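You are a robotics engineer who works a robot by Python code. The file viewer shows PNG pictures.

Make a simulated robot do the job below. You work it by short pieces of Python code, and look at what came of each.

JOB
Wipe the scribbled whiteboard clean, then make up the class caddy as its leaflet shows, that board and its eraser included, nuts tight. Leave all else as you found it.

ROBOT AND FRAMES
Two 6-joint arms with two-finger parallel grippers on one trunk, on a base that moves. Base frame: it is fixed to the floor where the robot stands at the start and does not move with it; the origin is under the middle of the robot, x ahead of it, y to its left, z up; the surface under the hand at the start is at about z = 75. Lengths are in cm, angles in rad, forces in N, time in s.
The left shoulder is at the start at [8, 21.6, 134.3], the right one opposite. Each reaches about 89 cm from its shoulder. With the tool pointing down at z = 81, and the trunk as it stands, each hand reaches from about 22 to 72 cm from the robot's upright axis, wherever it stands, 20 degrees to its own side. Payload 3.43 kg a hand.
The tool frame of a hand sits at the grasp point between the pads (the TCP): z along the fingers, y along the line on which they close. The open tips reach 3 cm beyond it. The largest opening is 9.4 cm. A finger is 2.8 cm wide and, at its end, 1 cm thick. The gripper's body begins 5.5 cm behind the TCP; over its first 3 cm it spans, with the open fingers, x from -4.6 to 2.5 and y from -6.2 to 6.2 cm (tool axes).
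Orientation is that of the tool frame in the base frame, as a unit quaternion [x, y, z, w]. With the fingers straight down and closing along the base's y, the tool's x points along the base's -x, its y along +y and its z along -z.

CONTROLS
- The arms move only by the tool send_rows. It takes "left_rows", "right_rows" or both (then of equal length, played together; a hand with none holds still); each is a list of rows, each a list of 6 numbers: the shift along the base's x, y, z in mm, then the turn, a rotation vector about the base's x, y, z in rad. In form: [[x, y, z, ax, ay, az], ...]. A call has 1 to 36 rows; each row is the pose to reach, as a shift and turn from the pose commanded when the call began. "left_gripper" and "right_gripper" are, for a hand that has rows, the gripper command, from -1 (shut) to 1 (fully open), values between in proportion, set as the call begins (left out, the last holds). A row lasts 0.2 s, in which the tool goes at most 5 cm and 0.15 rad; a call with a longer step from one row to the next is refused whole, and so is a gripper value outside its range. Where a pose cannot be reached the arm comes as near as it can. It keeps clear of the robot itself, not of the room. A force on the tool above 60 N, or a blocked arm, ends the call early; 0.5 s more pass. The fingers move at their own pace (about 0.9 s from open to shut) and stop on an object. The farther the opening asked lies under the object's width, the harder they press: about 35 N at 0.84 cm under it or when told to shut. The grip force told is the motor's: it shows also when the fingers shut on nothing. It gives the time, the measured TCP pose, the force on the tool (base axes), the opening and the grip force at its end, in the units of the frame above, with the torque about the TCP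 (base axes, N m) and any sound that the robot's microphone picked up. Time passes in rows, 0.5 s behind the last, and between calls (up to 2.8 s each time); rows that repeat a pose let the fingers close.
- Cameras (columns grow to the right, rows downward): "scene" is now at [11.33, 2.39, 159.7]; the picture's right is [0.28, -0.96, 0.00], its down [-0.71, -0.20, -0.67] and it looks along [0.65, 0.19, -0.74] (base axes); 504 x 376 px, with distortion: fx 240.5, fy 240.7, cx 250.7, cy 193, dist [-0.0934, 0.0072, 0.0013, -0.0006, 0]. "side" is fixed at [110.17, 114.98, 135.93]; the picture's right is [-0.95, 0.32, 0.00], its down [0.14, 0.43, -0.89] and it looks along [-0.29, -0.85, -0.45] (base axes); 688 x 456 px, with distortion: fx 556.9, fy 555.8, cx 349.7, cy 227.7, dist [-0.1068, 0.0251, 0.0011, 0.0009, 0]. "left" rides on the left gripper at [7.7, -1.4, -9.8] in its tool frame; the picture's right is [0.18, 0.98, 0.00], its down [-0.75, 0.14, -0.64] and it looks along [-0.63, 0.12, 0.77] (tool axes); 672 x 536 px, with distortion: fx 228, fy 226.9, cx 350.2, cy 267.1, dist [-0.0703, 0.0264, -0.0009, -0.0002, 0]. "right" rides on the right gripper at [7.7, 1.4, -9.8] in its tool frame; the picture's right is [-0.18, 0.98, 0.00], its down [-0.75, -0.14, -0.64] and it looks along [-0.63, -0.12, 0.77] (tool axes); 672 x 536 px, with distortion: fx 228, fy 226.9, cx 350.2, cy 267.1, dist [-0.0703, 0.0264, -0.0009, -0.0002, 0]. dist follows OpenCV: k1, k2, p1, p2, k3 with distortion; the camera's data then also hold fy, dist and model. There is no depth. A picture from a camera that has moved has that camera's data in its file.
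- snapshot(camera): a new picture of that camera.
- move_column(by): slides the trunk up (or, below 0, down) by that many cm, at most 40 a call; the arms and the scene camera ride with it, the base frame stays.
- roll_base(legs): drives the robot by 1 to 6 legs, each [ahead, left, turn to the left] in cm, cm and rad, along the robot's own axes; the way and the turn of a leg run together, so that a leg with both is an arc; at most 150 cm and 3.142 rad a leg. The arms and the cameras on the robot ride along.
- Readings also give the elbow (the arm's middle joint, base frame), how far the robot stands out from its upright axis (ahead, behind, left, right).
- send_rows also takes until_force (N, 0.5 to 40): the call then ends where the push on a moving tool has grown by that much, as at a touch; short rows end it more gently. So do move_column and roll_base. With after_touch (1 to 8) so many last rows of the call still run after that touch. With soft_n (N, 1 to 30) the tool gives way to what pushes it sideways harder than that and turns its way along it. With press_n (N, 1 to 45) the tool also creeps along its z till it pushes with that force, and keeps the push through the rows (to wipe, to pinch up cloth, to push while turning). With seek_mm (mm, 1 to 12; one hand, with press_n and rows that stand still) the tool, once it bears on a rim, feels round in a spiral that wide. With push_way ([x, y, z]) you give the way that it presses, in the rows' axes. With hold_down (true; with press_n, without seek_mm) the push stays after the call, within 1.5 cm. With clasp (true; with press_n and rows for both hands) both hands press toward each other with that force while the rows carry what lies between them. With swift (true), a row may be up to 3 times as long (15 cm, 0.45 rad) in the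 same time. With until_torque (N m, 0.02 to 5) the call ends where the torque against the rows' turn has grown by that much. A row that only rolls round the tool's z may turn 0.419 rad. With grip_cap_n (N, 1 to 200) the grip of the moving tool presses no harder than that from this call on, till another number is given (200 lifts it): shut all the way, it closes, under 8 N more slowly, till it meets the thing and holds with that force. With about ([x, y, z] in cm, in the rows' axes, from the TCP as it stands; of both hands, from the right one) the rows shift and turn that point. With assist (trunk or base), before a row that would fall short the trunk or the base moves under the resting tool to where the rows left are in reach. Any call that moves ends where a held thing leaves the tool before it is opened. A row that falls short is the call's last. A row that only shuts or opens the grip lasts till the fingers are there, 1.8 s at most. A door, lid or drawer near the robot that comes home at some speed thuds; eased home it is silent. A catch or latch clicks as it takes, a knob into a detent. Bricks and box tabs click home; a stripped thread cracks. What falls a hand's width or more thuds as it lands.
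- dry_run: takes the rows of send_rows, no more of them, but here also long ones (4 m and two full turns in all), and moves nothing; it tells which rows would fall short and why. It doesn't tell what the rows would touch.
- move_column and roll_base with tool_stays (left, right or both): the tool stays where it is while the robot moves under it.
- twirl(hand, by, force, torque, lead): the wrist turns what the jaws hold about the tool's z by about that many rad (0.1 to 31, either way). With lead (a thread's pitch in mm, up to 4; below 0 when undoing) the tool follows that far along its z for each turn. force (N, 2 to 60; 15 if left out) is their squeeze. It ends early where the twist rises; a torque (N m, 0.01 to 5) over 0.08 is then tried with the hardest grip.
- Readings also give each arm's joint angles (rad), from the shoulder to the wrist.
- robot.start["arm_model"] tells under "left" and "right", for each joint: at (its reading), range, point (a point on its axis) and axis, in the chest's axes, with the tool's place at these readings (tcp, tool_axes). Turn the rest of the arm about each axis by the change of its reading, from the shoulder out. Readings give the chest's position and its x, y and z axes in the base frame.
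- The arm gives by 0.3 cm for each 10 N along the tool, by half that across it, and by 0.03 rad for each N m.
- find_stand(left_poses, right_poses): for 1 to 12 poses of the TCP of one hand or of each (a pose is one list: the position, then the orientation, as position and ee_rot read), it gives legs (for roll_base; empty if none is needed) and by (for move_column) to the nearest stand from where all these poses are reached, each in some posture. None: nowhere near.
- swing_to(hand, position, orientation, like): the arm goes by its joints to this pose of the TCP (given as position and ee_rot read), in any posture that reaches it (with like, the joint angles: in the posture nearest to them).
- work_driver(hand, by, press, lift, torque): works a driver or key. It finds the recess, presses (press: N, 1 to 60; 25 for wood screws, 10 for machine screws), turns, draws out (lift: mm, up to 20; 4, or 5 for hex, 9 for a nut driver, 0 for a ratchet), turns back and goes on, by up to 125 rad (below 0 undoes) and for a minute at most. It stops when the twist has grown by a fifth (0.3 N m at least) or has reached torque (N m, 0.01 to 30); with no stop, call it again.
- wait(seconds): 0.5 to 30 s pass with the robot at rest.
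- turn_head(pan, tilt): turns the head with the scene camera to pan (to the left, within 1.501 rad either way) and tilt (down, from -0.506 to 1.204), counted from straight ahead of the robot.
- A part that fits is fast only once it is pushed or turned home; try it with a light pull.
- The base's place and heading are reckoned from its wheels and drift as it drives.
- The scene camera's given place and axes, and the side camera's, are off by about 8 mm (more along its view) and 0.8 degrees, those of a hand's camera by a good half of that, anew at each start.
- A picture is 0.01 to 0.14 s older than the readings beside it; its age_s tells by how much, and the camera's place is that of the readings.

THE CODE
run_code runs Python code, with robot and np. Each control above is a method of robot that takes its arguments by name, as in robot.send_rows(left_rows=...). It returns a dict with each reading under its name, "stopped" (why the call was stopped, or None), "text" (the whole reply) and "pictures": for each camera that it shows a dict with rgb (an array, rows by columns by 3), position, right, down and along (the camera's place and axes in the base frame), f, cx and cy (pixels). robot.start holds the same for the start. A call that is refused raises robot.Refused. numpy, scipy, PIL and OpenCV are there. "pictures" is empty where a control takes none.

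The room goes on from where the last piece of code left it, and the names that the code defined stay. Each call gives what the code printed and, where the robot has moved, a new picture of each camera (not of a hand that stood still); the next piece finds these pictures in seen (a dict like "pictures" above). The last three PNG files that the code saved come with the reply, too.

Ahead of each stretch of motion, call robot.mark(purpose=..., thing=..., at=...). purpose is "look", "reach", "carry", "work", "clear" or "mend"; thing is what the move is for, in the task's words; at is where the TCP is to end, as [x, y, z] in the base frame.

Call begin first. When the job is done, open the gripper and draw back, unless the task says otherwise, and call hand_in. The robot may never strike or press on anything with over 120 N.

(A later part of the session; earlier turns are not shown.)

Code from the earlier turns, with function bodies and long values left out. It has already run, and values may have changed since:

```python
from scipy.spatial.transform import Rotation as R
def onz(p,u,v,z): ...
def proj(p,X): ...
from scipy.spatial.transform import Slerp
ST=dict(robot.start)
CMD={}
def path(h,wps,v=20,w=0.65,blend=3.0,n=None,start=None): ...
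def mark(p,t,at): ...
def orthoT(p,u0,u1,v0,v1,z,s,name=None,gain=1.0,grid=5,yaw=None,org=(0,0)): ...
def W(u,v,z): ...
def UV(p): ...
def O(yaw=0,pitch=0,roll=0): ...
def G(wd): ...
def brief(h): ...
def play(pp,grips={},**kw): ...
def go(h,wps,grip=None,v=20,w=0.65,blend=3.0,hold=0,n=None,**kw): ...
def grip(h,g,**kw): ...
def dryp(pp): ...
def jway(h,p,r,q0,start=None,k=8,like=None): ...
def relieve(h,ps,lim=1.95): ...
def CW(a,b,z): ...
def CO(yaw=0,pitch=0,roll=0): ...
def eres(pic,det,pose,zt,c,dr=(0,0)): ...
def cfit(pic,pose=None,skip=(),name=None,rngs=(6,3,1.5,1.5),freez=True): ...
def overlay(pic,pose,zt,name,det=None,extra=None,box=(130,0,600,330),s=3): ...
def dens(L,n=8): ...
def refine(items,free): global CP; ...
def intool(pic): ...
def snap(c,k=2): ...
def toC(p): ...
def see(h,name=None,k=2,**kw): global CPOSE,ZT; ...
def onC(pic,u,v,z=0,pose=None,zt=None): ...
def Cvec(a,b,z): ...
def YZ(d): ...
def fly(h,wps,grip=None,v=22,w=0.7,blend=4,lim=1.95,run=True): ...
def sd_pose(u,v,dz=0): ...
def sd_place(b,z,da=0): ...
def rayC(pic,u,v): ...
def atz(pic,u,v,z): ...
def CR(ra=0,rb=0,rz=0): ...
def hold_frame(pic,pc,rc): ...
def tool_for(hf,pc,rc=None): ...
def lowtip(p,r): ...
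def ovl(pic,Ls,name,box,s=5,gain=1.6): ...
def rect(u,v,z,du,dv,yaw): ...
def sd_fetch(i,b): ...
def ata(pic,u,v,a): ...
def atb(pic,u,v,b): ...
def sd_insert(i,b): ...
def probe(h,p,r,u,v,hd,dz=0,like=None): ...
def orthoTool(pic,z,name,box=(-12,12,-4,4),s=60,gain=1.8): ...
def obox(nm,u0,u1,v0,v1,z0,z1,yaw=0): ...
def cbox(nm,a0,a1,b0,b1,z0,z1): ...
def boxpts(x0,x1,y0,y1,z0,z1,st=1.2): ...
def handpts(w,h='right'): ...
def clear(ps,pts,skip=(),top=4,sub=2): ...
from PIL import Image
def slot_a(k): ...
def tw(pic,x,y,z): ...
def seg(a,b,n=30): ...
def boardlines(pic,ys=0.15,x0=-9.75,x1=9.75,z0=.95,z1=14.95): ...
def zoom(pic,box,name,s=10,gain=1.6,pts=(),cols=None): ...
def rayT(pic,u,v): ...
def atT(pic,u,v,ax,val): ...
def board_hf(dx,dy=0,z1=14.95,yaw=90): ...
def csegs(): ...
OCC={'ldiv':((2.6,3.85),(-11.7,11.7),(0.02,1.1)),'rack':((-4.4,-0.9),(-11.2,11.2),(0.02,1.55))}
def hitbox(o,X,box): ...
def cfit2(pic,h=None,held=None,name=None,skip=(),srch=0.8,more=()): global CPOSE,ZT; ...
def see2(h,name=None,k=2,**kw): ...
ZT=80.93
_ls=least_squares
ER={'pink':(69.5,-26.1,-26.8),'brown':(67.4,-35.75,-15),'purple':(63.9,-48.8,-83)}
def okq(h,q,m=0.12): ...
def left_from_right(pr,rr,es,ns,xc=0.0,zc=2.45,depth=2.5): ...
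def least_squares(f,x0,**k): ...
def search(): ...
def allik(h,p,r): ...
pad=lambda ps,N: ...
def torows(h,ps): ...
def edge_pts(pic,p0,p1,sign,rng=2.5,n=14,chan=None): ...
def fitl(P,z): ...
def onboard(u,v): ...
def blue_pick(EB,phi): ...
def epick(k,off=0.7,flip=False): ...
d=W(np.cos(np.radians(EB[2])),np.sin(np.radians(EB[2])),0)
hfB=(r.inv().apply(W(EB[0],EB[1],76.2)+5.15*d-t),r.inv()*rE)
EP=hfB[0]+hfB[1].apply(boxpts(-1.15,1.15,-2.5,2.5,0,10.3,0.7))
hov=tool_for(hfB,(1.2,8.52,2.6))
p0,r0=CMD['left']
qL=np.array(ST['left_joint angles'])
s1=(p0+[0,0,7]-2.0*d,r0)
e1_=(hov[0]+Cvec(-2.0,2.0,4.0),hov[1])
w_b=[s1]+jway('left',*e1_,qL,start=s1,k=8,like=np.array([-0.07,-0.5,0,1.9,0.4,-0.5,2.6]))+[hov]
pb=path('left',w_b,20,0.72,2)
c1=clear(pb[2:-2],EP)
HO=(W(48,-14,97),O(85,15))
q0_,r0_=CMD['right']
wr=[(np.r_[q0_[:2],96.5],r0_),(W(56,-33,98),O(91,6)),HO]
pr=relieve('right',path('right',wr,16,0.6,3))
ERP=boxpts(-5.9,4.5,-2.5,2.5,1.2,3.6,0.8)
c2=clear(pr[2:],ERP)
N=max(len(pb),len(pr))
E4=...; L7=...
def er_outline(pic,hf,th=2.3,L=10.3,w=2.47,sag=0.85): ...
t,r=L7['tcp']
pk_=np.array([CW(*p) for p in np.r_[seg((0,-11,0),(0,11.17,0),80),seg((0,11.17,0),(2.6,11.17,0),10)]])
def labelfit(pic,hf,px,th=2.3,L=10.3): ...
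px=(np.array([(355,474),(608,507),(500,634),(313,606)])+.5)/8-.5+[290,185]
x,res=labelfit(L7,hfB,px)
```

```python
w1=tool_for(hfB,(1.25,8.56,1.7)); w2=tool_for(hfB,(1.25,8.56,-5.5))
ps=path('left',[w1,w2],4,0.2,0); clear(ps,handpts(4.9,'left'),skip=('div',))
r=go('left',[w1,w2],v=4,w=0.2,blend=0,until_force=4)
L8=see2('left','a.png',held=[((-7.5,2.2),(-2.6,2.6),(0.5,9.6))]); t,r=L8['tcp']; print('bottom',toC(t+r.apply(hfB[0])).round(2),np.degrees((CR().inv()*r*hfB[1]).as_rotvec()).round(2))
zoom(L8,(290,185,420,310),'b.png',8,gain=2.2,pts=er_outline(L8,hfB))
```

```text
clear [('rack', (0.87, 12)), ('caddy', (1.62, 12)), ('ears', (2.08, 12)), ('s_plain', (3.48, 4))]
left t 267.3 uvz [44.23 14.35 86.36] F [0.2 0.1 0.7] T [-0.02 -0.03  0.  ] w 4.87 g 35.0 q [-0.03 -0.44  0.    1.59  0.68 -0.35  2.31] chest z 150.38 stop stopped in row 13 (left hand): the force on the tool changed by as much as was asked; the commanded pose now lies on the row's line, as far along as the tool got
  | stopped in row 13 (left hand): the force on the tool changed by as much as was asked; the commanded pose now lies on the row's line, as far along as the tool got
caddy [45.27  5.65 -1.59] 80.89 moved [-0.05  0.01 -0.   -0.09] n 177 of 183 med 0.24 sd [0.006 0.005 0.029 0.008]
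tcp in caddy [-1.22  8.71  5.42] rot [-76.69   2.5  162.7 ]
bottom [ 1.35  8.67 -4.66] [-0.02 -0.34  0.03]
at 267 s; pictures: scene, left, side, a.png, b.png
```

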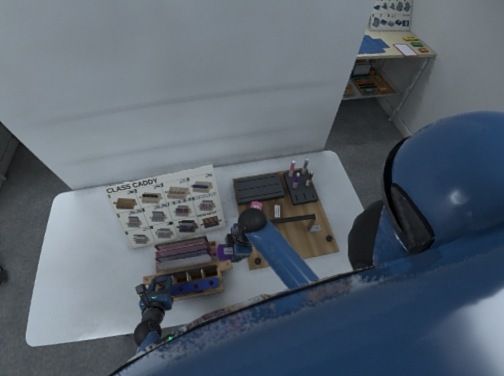

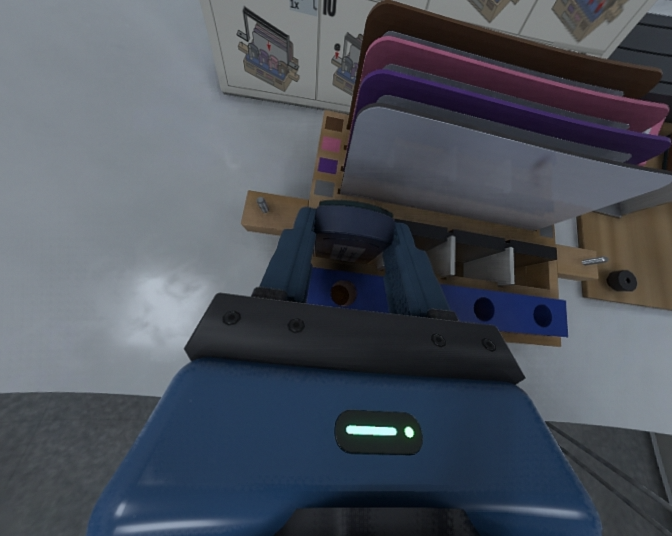

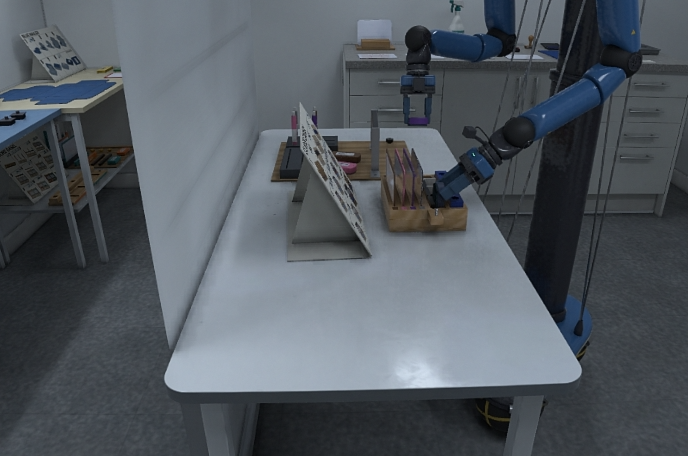

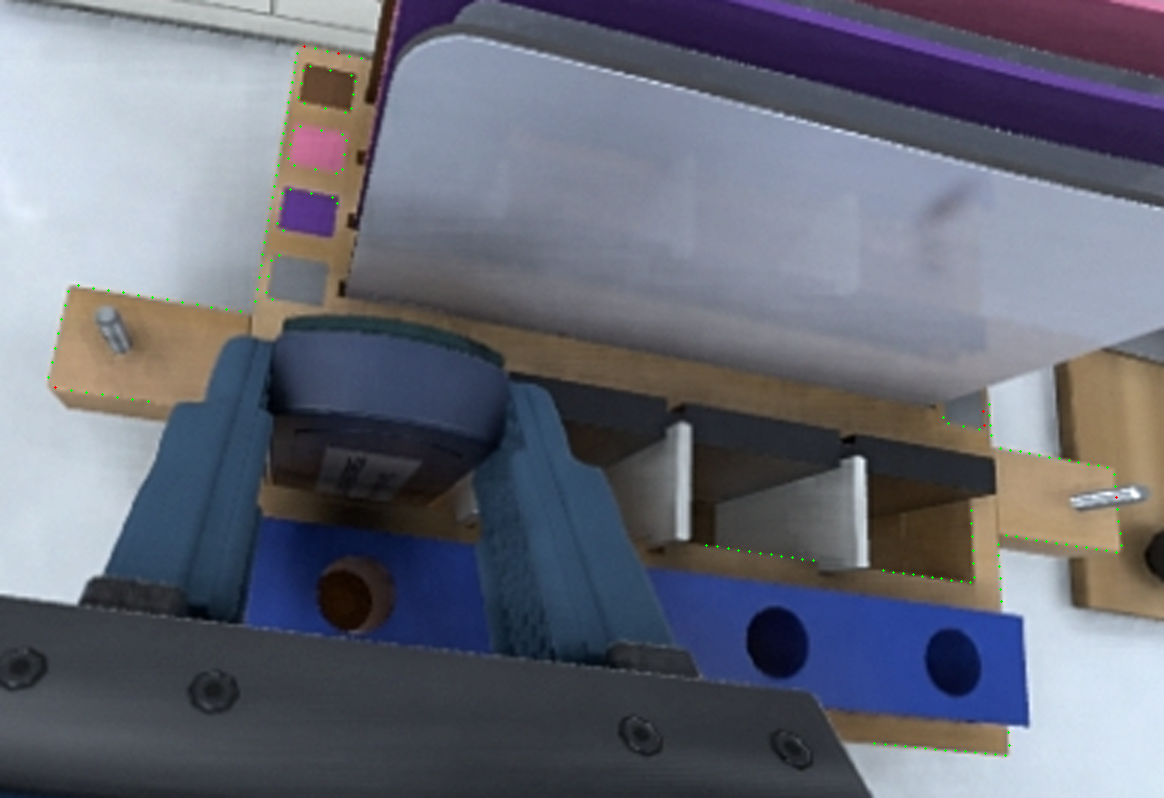

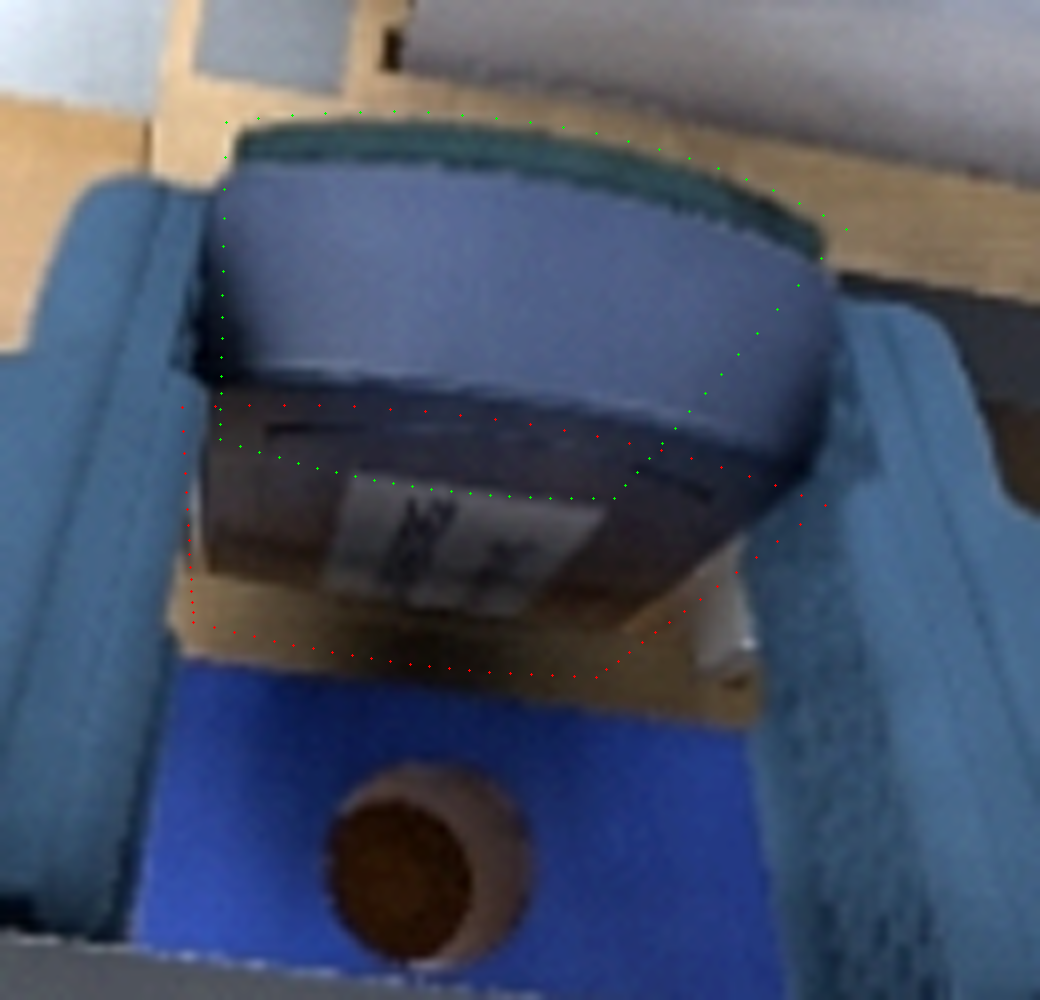

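```python
PB={'blue':8.56,'purple':2.84,'pink':-2.84,'brown':-8.56}
def seat(k):
    cbox('p_'+k,0.1,2.55,PB[k]-2.55,PB[k]+2.55,0,5.3); OCC['p_'+k]=((0.0,2.65),(PB[k]-2.7,PB[k]+2.7),(-1,5.4))
def ho_left(pr_,rr,xc,zc=2.4,depth=2.6): return left_from_right(pr_,rr,-1,1,xc=xc,zc=zc,depth=depth)
pr_,rr=E4['tcp']
hoL=ho_left(pr_,rr,-0.79); preL=ho_left(pr_,rr,-0.79,depth=-2.5)
p0,r0=CMD['left']; qL=np.array(ST['left_joint angles'])
s1=(p0-2.5*r0.apply([0,0,1])+[0,0,3.5],r0)
far=ho_left(pr_,rr,-0.79,depth=-5)
wl=[s1]+jway('left',far[0]+[0,0,0.5],far[1],qL,start=s1,k=6,like=np.array([-0.2,0.1,0,1.1,1.28,-1.6,2.77]))+[preL]
ps=[CMD['left']]*3+path('left',wl,18,0.7,2)
seat('blue'); c=clear(ps[7:],handpts(5.8,'left'),top=6); print(len(ps),[toC(p).round(0).tolist() for p,r in ps])
dryp({'left':ps+[hoL]})
```

```text
joints [ 0.02 -0.55  0.    1.81  0.59 -0.48  2.39] -> [-0.05  0.12  0.    1.23  1.23 -1.81  2.84]
clear [('p_blue', (-0.83, 0)), ('s_plain', (-0.18, 7)), ('div', (1.14, 2)), ('s_purple', (2.01, 7)), ('rack', (2.57, 1)), ('caddy', (2.64, 2))]
19 [[-1.0, 9.0, 5.0], [-1.0, 9.0, 5.0], [-1.0, 9.0, 5.0], [-2.0, 9.0, 6.0], [-2.0, 9.0, 9.0], [-3.0, 8.0, 10.0], [-2.0, 7.0, 9.0], [-1.0, 5.0, 8.0], [0.0, 3.0, 8.0], [1.0, 2.0, 7.0], [2.0, 0.0, 8.0], [2.0, -1.0, 9.0], [3.0, -3.0, 10.0], [3.0, -4.0, 11.0], [4.0, -5.0, 13.0], [4.0, -5.0, 15.0], [4.0, -6.0, 17.0], [4.0, -7.0, 17.0], [4.0, -8.0, 17.0]]
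dry 20 every row is in reach
at 267 s; pictures: scene, side
```

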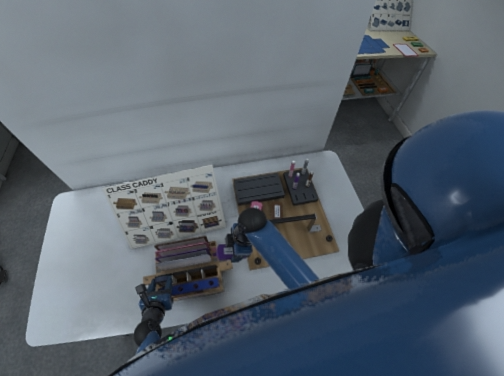

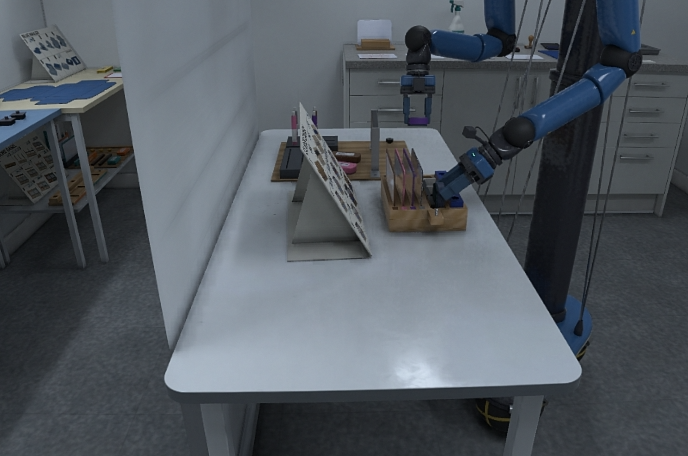

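```python
jw=jway('left',far[0]+[0,0,0.5],far[1],qL,start=s1,k=6,like=np.array([-0.2,0.1,0,1.1,1.28,-1.6,2.77]))
wl=[s1]
for i,(p,r_) in enumerate(jw):
    f=(i+1)/len(jw); q=s1[0]+(jw[-1][0]-s1[0])*f; q[2]=s1[0][2]+(jw[-1][0][2]-s1[0][2])*(1-(1-f)**2); wl.append((q,r_))
wl+=[preL]
ps=[CMD['left']]*3+path('left',wl,18,0.7,2)
c=clear(ps[6:],handpts(5.8,'left'),top=6); print(len(ps),[toC(p).round(0).tolist() for p,r in ps])
if c>1.0 and dryp({'left':ps+[hoL]}):
    mark('reach','purple eraser',hoL[0])
    r=play({'left':ps},{'left':G(5.8)})
    L9=snap('left',2); E5=snap('right',2)
    Image.fromarray(L9['rgb'].astype(np.uint8)).resize((1344,1072),Image.LANCZOS).save('c.png')
```

```text
joints [ 0.02 -0.55  0.    1.81  0.59 -0.48  2.39] -> [-0.05  0.12  0.    1.23  1.23 -1.81  2.84]
clear [('s_plain', (3.12, 12)), ('p_blue', (3.27, 0)), ('s_purple', (3.96, 12)), ('s_pink', (5.54, 12)), ('rack', (6.77, 0)), ('div', (6.82, 0))]
19 [[-1.0, 9.0, 5.0], [-1.0, 9.0, 5.0], [-1.0, 9.0, 5.0], [-2.0, 9.0, 6.0], [-2.0, 9.0, 9.0], [-3.0, 8.0, 11.0], [-2.0, 7.0, 12.0], [-2.0, 6.0, 13.0], [-1.0, 5.0, 14.0], [-0.0, 3.0, 15.0], [0.0, 2.0, 16.0], [1.0, 1.0, 16.0], [1.0, -0.0, 17.0], [2.0, -1.0, 17.0], [3.0, -3.0, 18.0], [3.0, -4.0, 18.0], [4.0, -5.0, 18.0], [4.0, -7.0, 17.0], [4.0, -8.0, 17.0]]
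dry 20 every row is in reach
left t 271.7 uvz [49.08 -2.55 97.72] F [-0.3  0.1 -0.1] T [ 0.01 -0.02 -0.02] w 5.8 g 0.0 q [-0.12  0.12  0.    1.19  1.25 -1.74  2.83] chest z 150.4 stop None
at 272 s; pictures: scene, left, side, c.png
```

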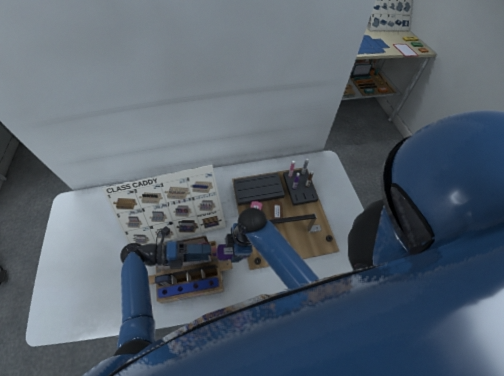

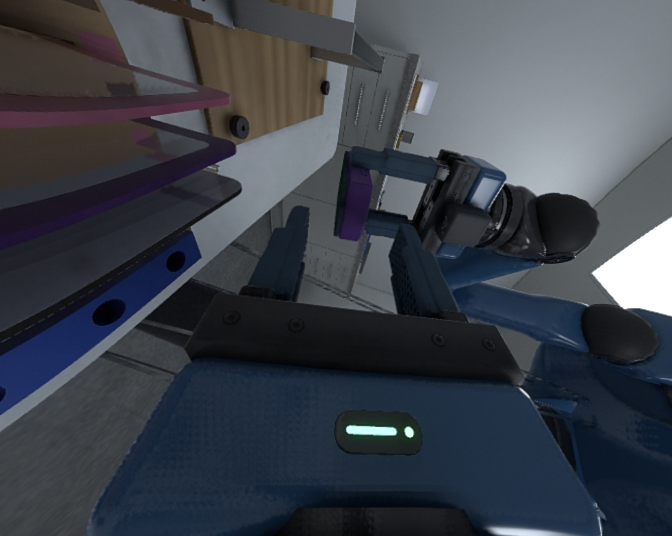

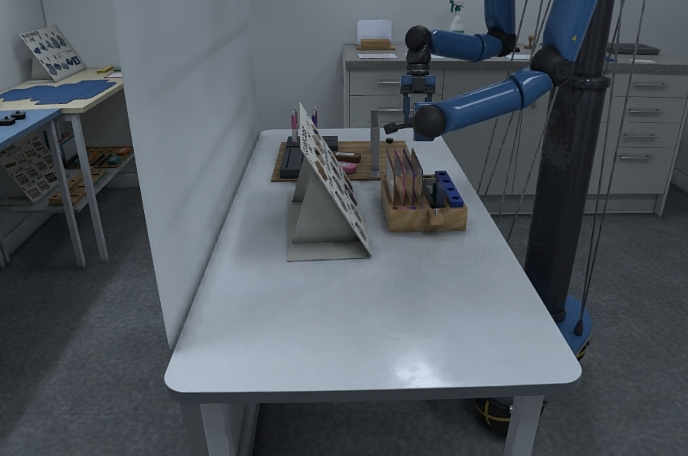

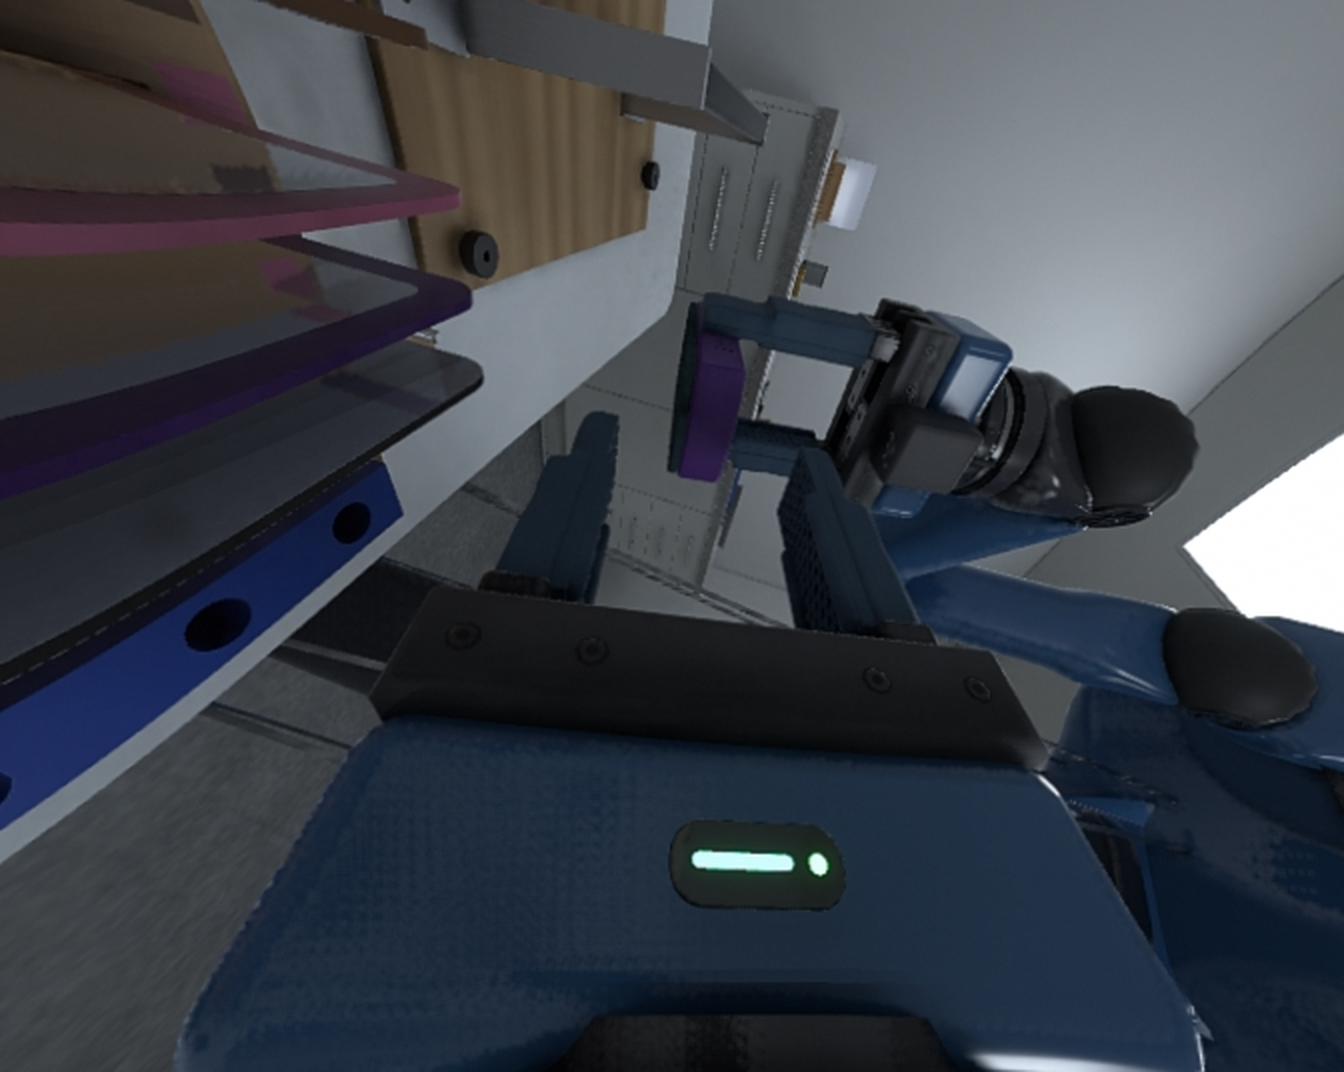

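```python
def hf_right(xc,zc=2.42):
    # eraser frame (a back, b left, z up from its lower end) in the right tool
    return (np.array([xc+5.15,0,zc]),R.from_matrix(np.c_[[0,0,1],np.cross([-1,0,0],[0,0,1]),[-1,0,0]]))
hfR=hf_right(-0.79)
def outline_from(tcp,hf,**k): return er_outline({'tcp':tcp},hf,**k)
zoom(L9,(310,135,410,255),'a.png',8,gain=2.2,pts=outline_from(E5['tcp'],hfR,th=2.2))
zoom(E5,(290,140,420,320),'b.png',6,gain=1.8,pts=outline_from(E5['tcp'],hfR,th=2.2))
```

```text
at 272 s; pictures: a.png, b.png
```

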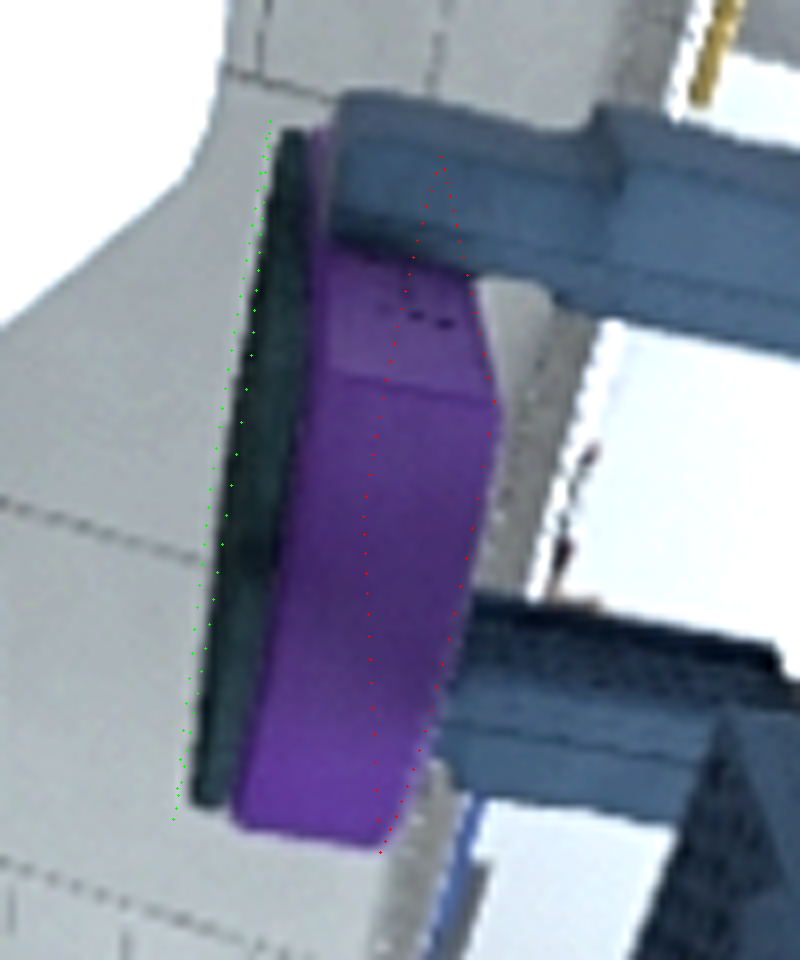

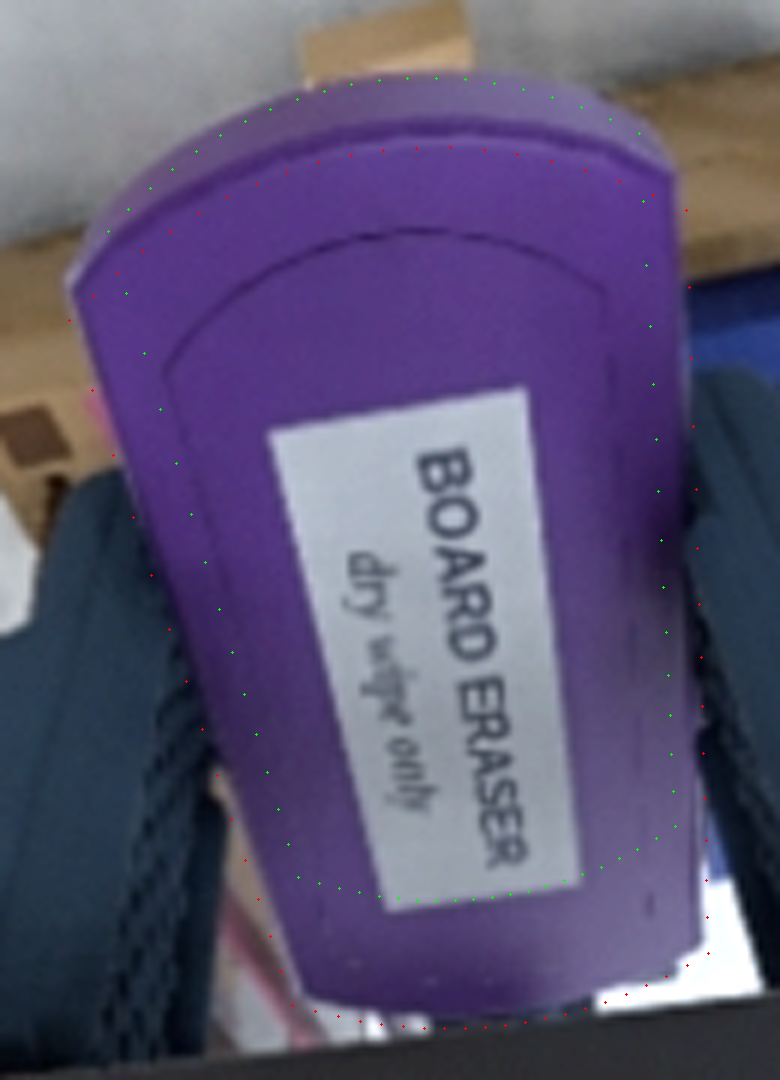

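```python
pr_,rr=E5['tcp']
hoL=ho_left(pr_,rr,-0.62,zc=2.35)
r=go('left',[hoL],v=10,grip=G(4.0))
r=grip('left',-1); brief('right')
L10=snap('left',2); E6=snap('right',2)
zoom(L10,(290,130,420,300),'a.png',6,gain=2.2)
```

```text
left t 273.2 uvz [48.49 -7.47 96.22] F [ 0.6 -0.5  0.3] T [ 0.01 -0.01  0.03] w 3.98 g 0.1 q [-0.25  0.09  0.    1.18  1.28 -1.6   2.82] chest z 150.45 stop None
left t 273.9 uvz [48.6  -7.5  96.45] F [0.4 1.9 0.5] T [-0.15 -0.06  0.03] w 2.28 g 35.1 q [-0.25  0.09  0.    1.18  1.28 -1.61  2.83] chest z 150.45 stop None
right t 273.9 uvz [ 47.88 -14.04  97.07] F [-0.8 -1.7 -2.1] T [ 0.06  0.01 -0.01] w 4.9 g 34.8 q [-0.19 -0.31  0.    2.07  0.23 -1.61 -0.99] chest z 150.45 stop None
at 274 s; pictures: scene, left, side, a.png
```

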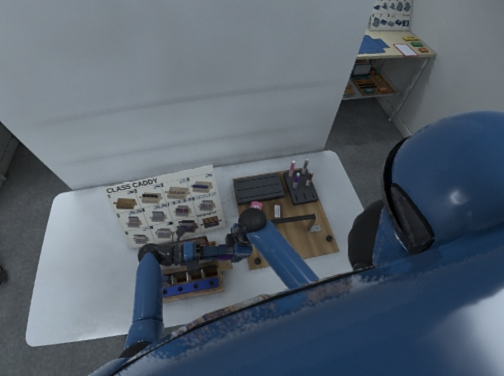

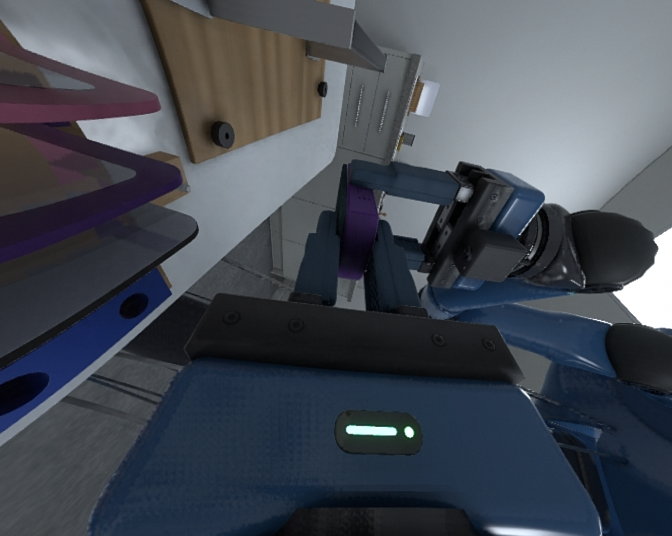

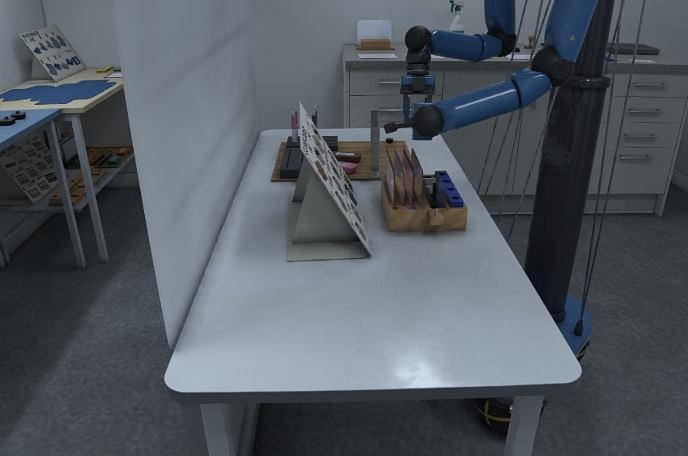

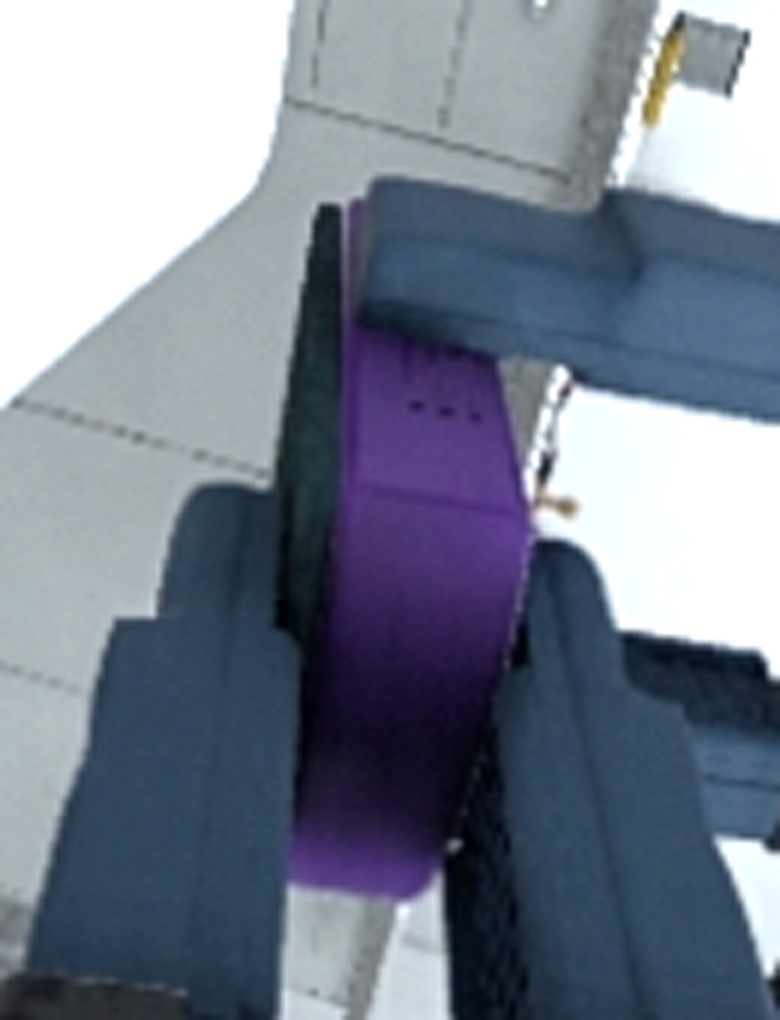

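```python
hfE=(np.array([0,0,10.7]),CO(90).inv()*CR()); EPL=boxpts(-2.5,2.5,-1.15,1.15,0.4,10.7,0.7)
def left_to_pocket(k,delay):
    p0,r0=CMD['left']; hov=tool_for(hfE,(1.32,PB[k],2.4))
    mid=(p0+(hov[0]-p0)*0.45+Cvec(-0.8,0,1.5),Slerp([0,1],R.concatenate([r0,hov[1]]))(0.45))
    ps=[CMD['left']]*delay+path('left',[mid,(hov[0]+Cvec(-0.3,-1.2,2.0),Slerp([0,1],R.concatenate([r0,hov[1]]))(0.95)),hov],18,0.7,2)
    c=clear(ps[:-3],EPL); clear(ps,handpts(2.3,'left')); return ps,c
ER['pink']=(69.5,-26.1,153.2)
pgr,rgr=epick('pink',0.6)
p0,r0=CMD['right']
wr=[(p0-4*r0.apply([0,0,1]),r0),(W(60,-22,98),O(125,4)),(pgr+[0,0,12],O(150)),(pgr+[0,0,6.5],rgr)]
pr=[CMD['right']]*3+relieve('right',path('right',wr,20,0.7,2.5)); c2=clear(pr,handpts(6.3),top=5); clear([(pgr,rgr)],handpts(6.3),top=5)
pl,c1=left_to_pocket('purple',6)
N=max(len(pl),len(pr)); print(len(pl),len(pr))
if c1>0.9 and c2>1.2 and dryp({'left':pad(pl,N),'right':pad(pr,N)}):
    mark('carry','purple eraser',tool_for(hfE,(1.32,2.84,-5))[0])
    r=play({'left':pad(pl,N),'right':pad(pr,N)},{'right':G(6.3)})
    HE=[((-2.6,2.6),(-1.25,1.25),(0.2,10.9))]
    L11=see2('left','a.png',held=HE); E7=snap('right',2)
    zoom(L11,(300,130,420,280),'b.png',7,gain=2.0,pts=er_outline(L11,hfE,th=2.2))
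    orthoT(E7,62,78,-42,-20,78.0,45,'c.png',gain=1.6,grid=1)
```

```text
clear [('hbar', (2.58, 11)), ('hlegL', (2.74, 11)), ('brack', (4.76, 15)), ('e_pink', (4.79, 15)), ('e_brown', (5.56, 15))]
clear [('tray', (0.55, 0)), ('e_pink', (0.65, 0)), ('brack', (1.23, 0)), ('table', (1.3, 0)), ('e_brown', (2.5, 0))]
clear [('div', (2.71, 18)), ('rack', (2.86, 18)), ('s_plain', (3.57, 18)), ('caddy', (4.21, 18))]
clear [('s_plain', (2.23, 21)), ('s_purple', (3.6, 5)), ('s_pink', (4.82, 0)), ('p_blue', (5.12, 21))]
22 16
dry 22 every row is in reach
left t 279.4 uvz [46.52  8.49 93.95] F [-0.2 -0.1 -1.4] T [-0.02 -0.01  0.01] w 2.22 g 35.3 q [-0.36 -0.08  0.    1.79 -0.   -1.7   1.62] chest z 150.45 stop None
right t 279.4 uvz [ 70.04 -26.57  85.96] F [-0.3  0.2  0.3] T [ 0.01 -0.04 -0.03] w 6.26 g 0.0 q [ 0.19  0.29  0.    1.07 -0.   -1.36 -2.59] chest z 150.45 stop None
caddy [45.15  5.69 -1.65] 80.85 moved [-0.12  0.03 -0.07 -0.04] n 72 of 73 med 0.15 sd [ 0.035 10.894  0.143  0.038]
tcp in caddy [ 1.36  2.8  13.14] rot [-0.11 -0.19 90.23]
at 279 s; pictures: scene, right, left, side, a.png, b.png, c.png
```

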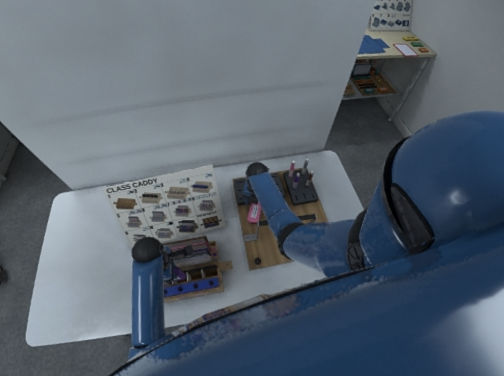

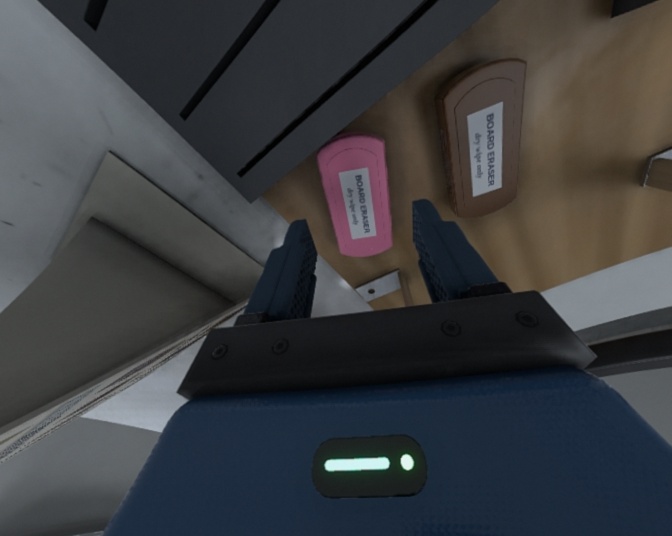

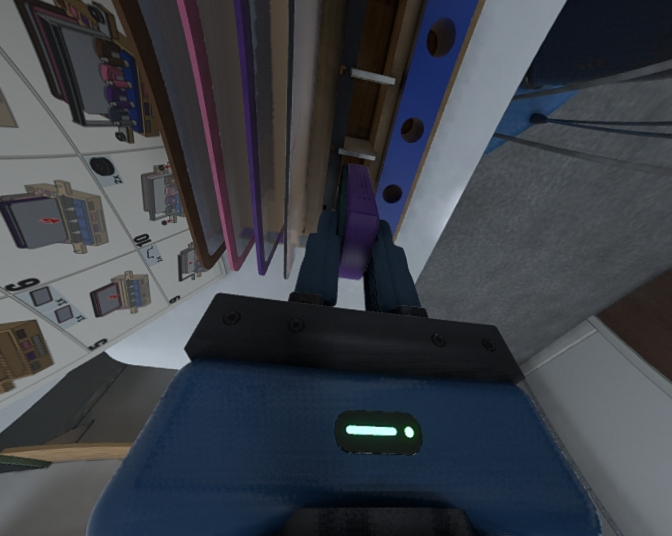

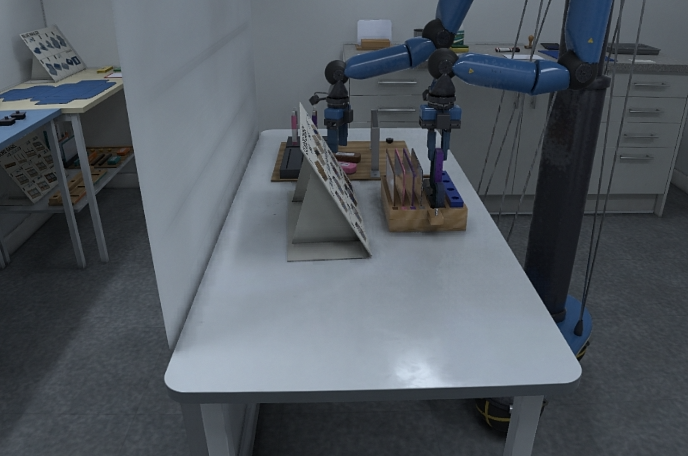

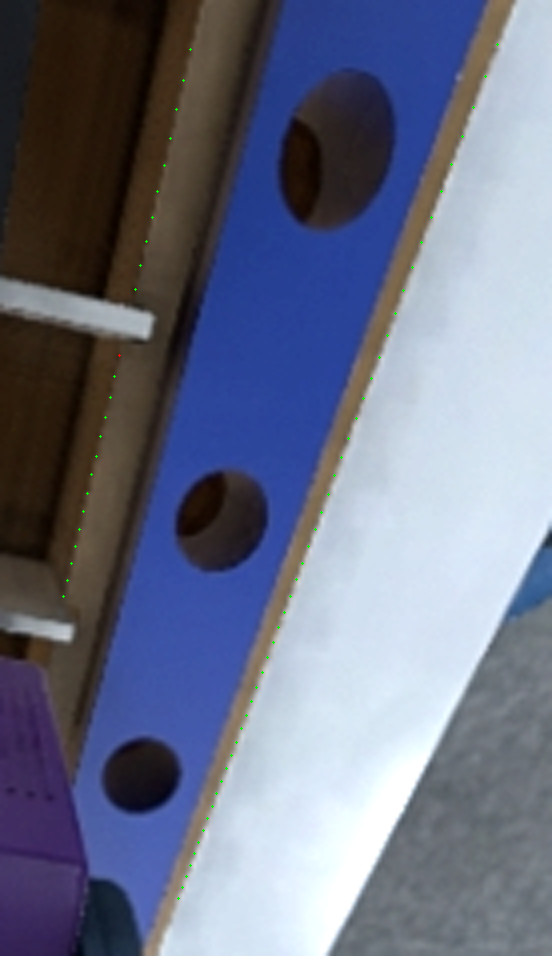

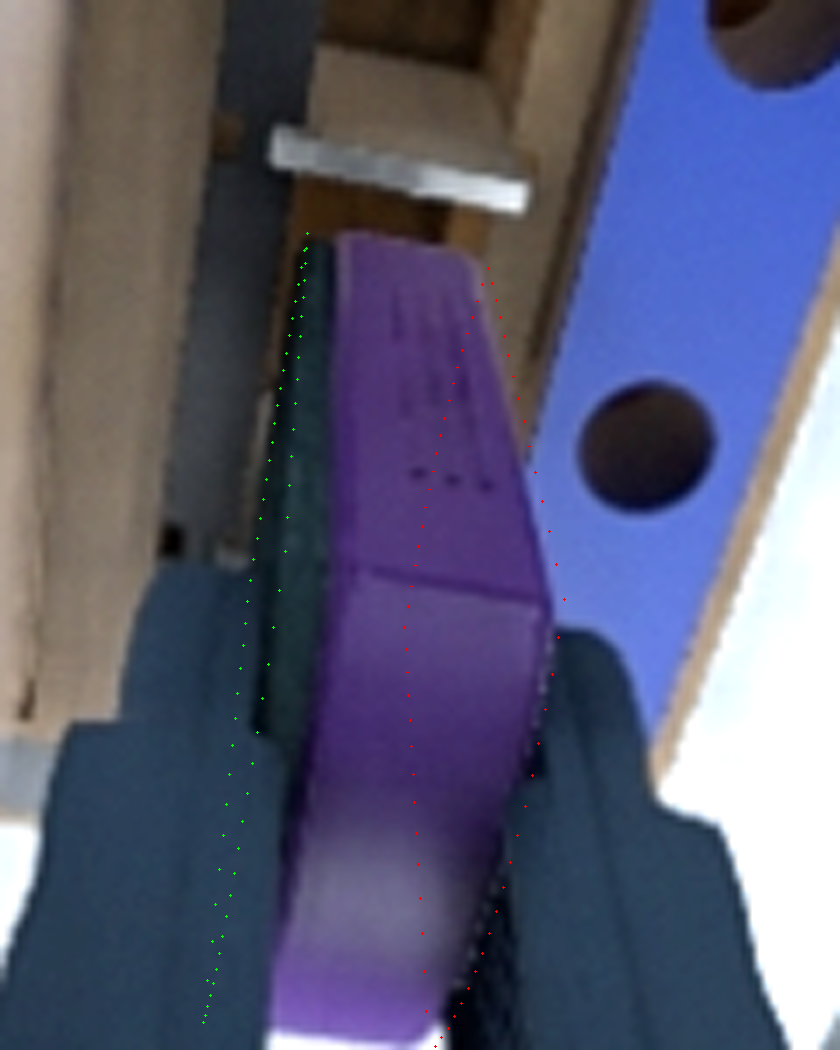

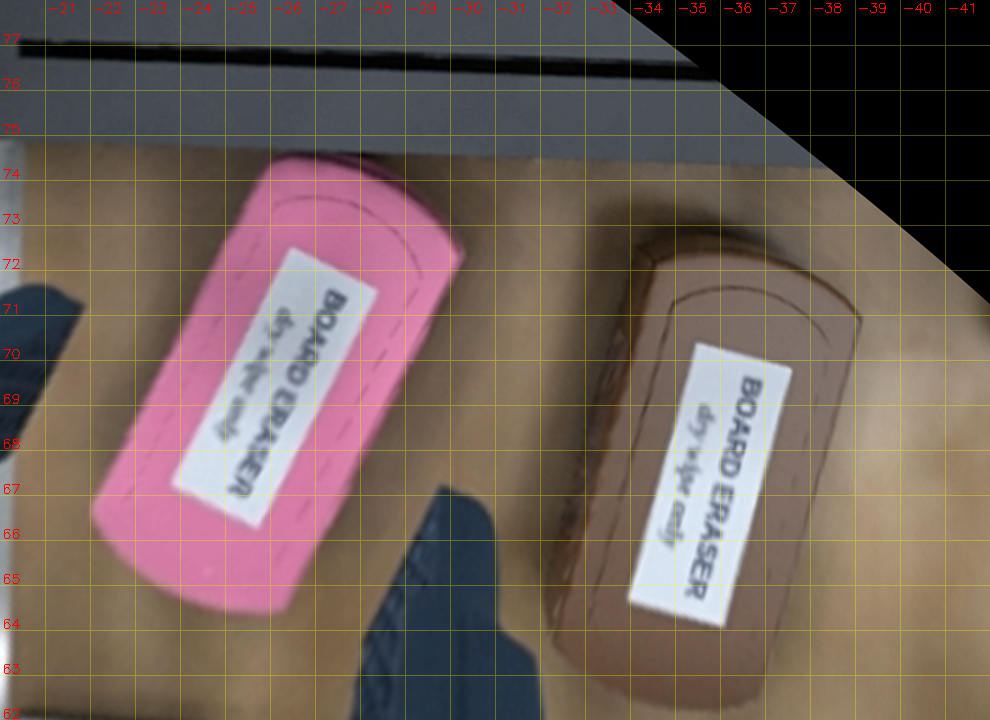

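```python
def Cz(pic,u,v,z): return toC(np.ravel(onz(pic,u,v,ZT+z)))
print('mid divider',Cz(L11,356.7,154.1,1.42).round(2),'holes',Cz(L11,392,193.4,1.5).round(2),Cz(L11,412,129.5,1.5).round(2),'div-1',Cz(L11,374,77,1.42).round(2))
ER['pink']=(69.4,-26.12,153.2); ER['brown']=(67.25,-35.77,-14.7)
pgr,rgr=epick('pink',0.6)
```

```text
mid divider [ 1.44 -0.11  1.42] holes [-2.7   2.77  1.5 ] [-2.69 -2.94  1.5 ] div-1 [ 1.29 -5.71  1.42]
at 279 s; pictures: none, as the robot has not moved
```

```python
def insert_and_reach(k,db,da,wr=None):
    w1=tool_for(hfE,(1.32+da,PB[k]+db,1.7)); w2=tool_for(hfE,(1.32+da,PB[k]+db,-5.5))
    pl=path('left',[w1,w2],3.6,0.2,0); pp={'left':pl}
    if wr: pp['right']=pad(path('right',wr,4,0.3,0,n=len(pl)-2),len(pl))
    return play(pp,{},until_force=4)
r=insert_and_reach('purple',-0.09,-0.03,[(pgr+[0,0,5],rgr),(pgr,rgr)])
L12=see2('left',None,held=HE); t,r=L12['tcp']; print('bottom',toC(t+r.apply(hfE[0])).round(2))
E8=snap('right',2); print(UV(E8['tcp'][0]))
```

```text
left t 283.3 uvz [46.53  8.44 86.95] F [-0.1  0.2  1.1] T [-0.02  0.03 -0.05] w 2.22 g 35.0 q [-0.36 -0.06  0.    1.54  0.   -1.48  1.63] chest z 150.36 stop stopped in row 14 (left hand): the force on the tool changed by as much as was asked; the commanded pose now lies on the row's line, as far along as the tool got
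right t 283.3 uvz [ 69.87 -26.25  79.31] F [-0.2 -0.9 -1. ] T [-0.   -0.02 -0.02] w 6.26 g 0.0 q [ 0.19  0.42  0.    0.63 -0.   -1.05 -2.58] chest z 150.36 stop stopped in row 14 (left hand): the force on the tool changed by as much as was asked; the commanded pose now lies on the row's line, as far along as the tool got
  | stopped in row 14 (left hand): the force on the tool changed by as much as was asked; the commanded pose now lies on the row's line, as far along as the tool got
caddy [45.14  5.28 -1.64] 80.93 moved [-0.   -0.41  0.01  0.08] n 63 of 67 med 0.22 sd [0.015 1.283 0.09  0.036]
tcp in caddy [1.39 3.2  5.96] rot [-0.11 -0.02 90.26]
bottom [ 1.41  3.19 -4.74]
[ 69.894 -26.228  79.316]
at 283 s; pictures: scene, right, left, side
```

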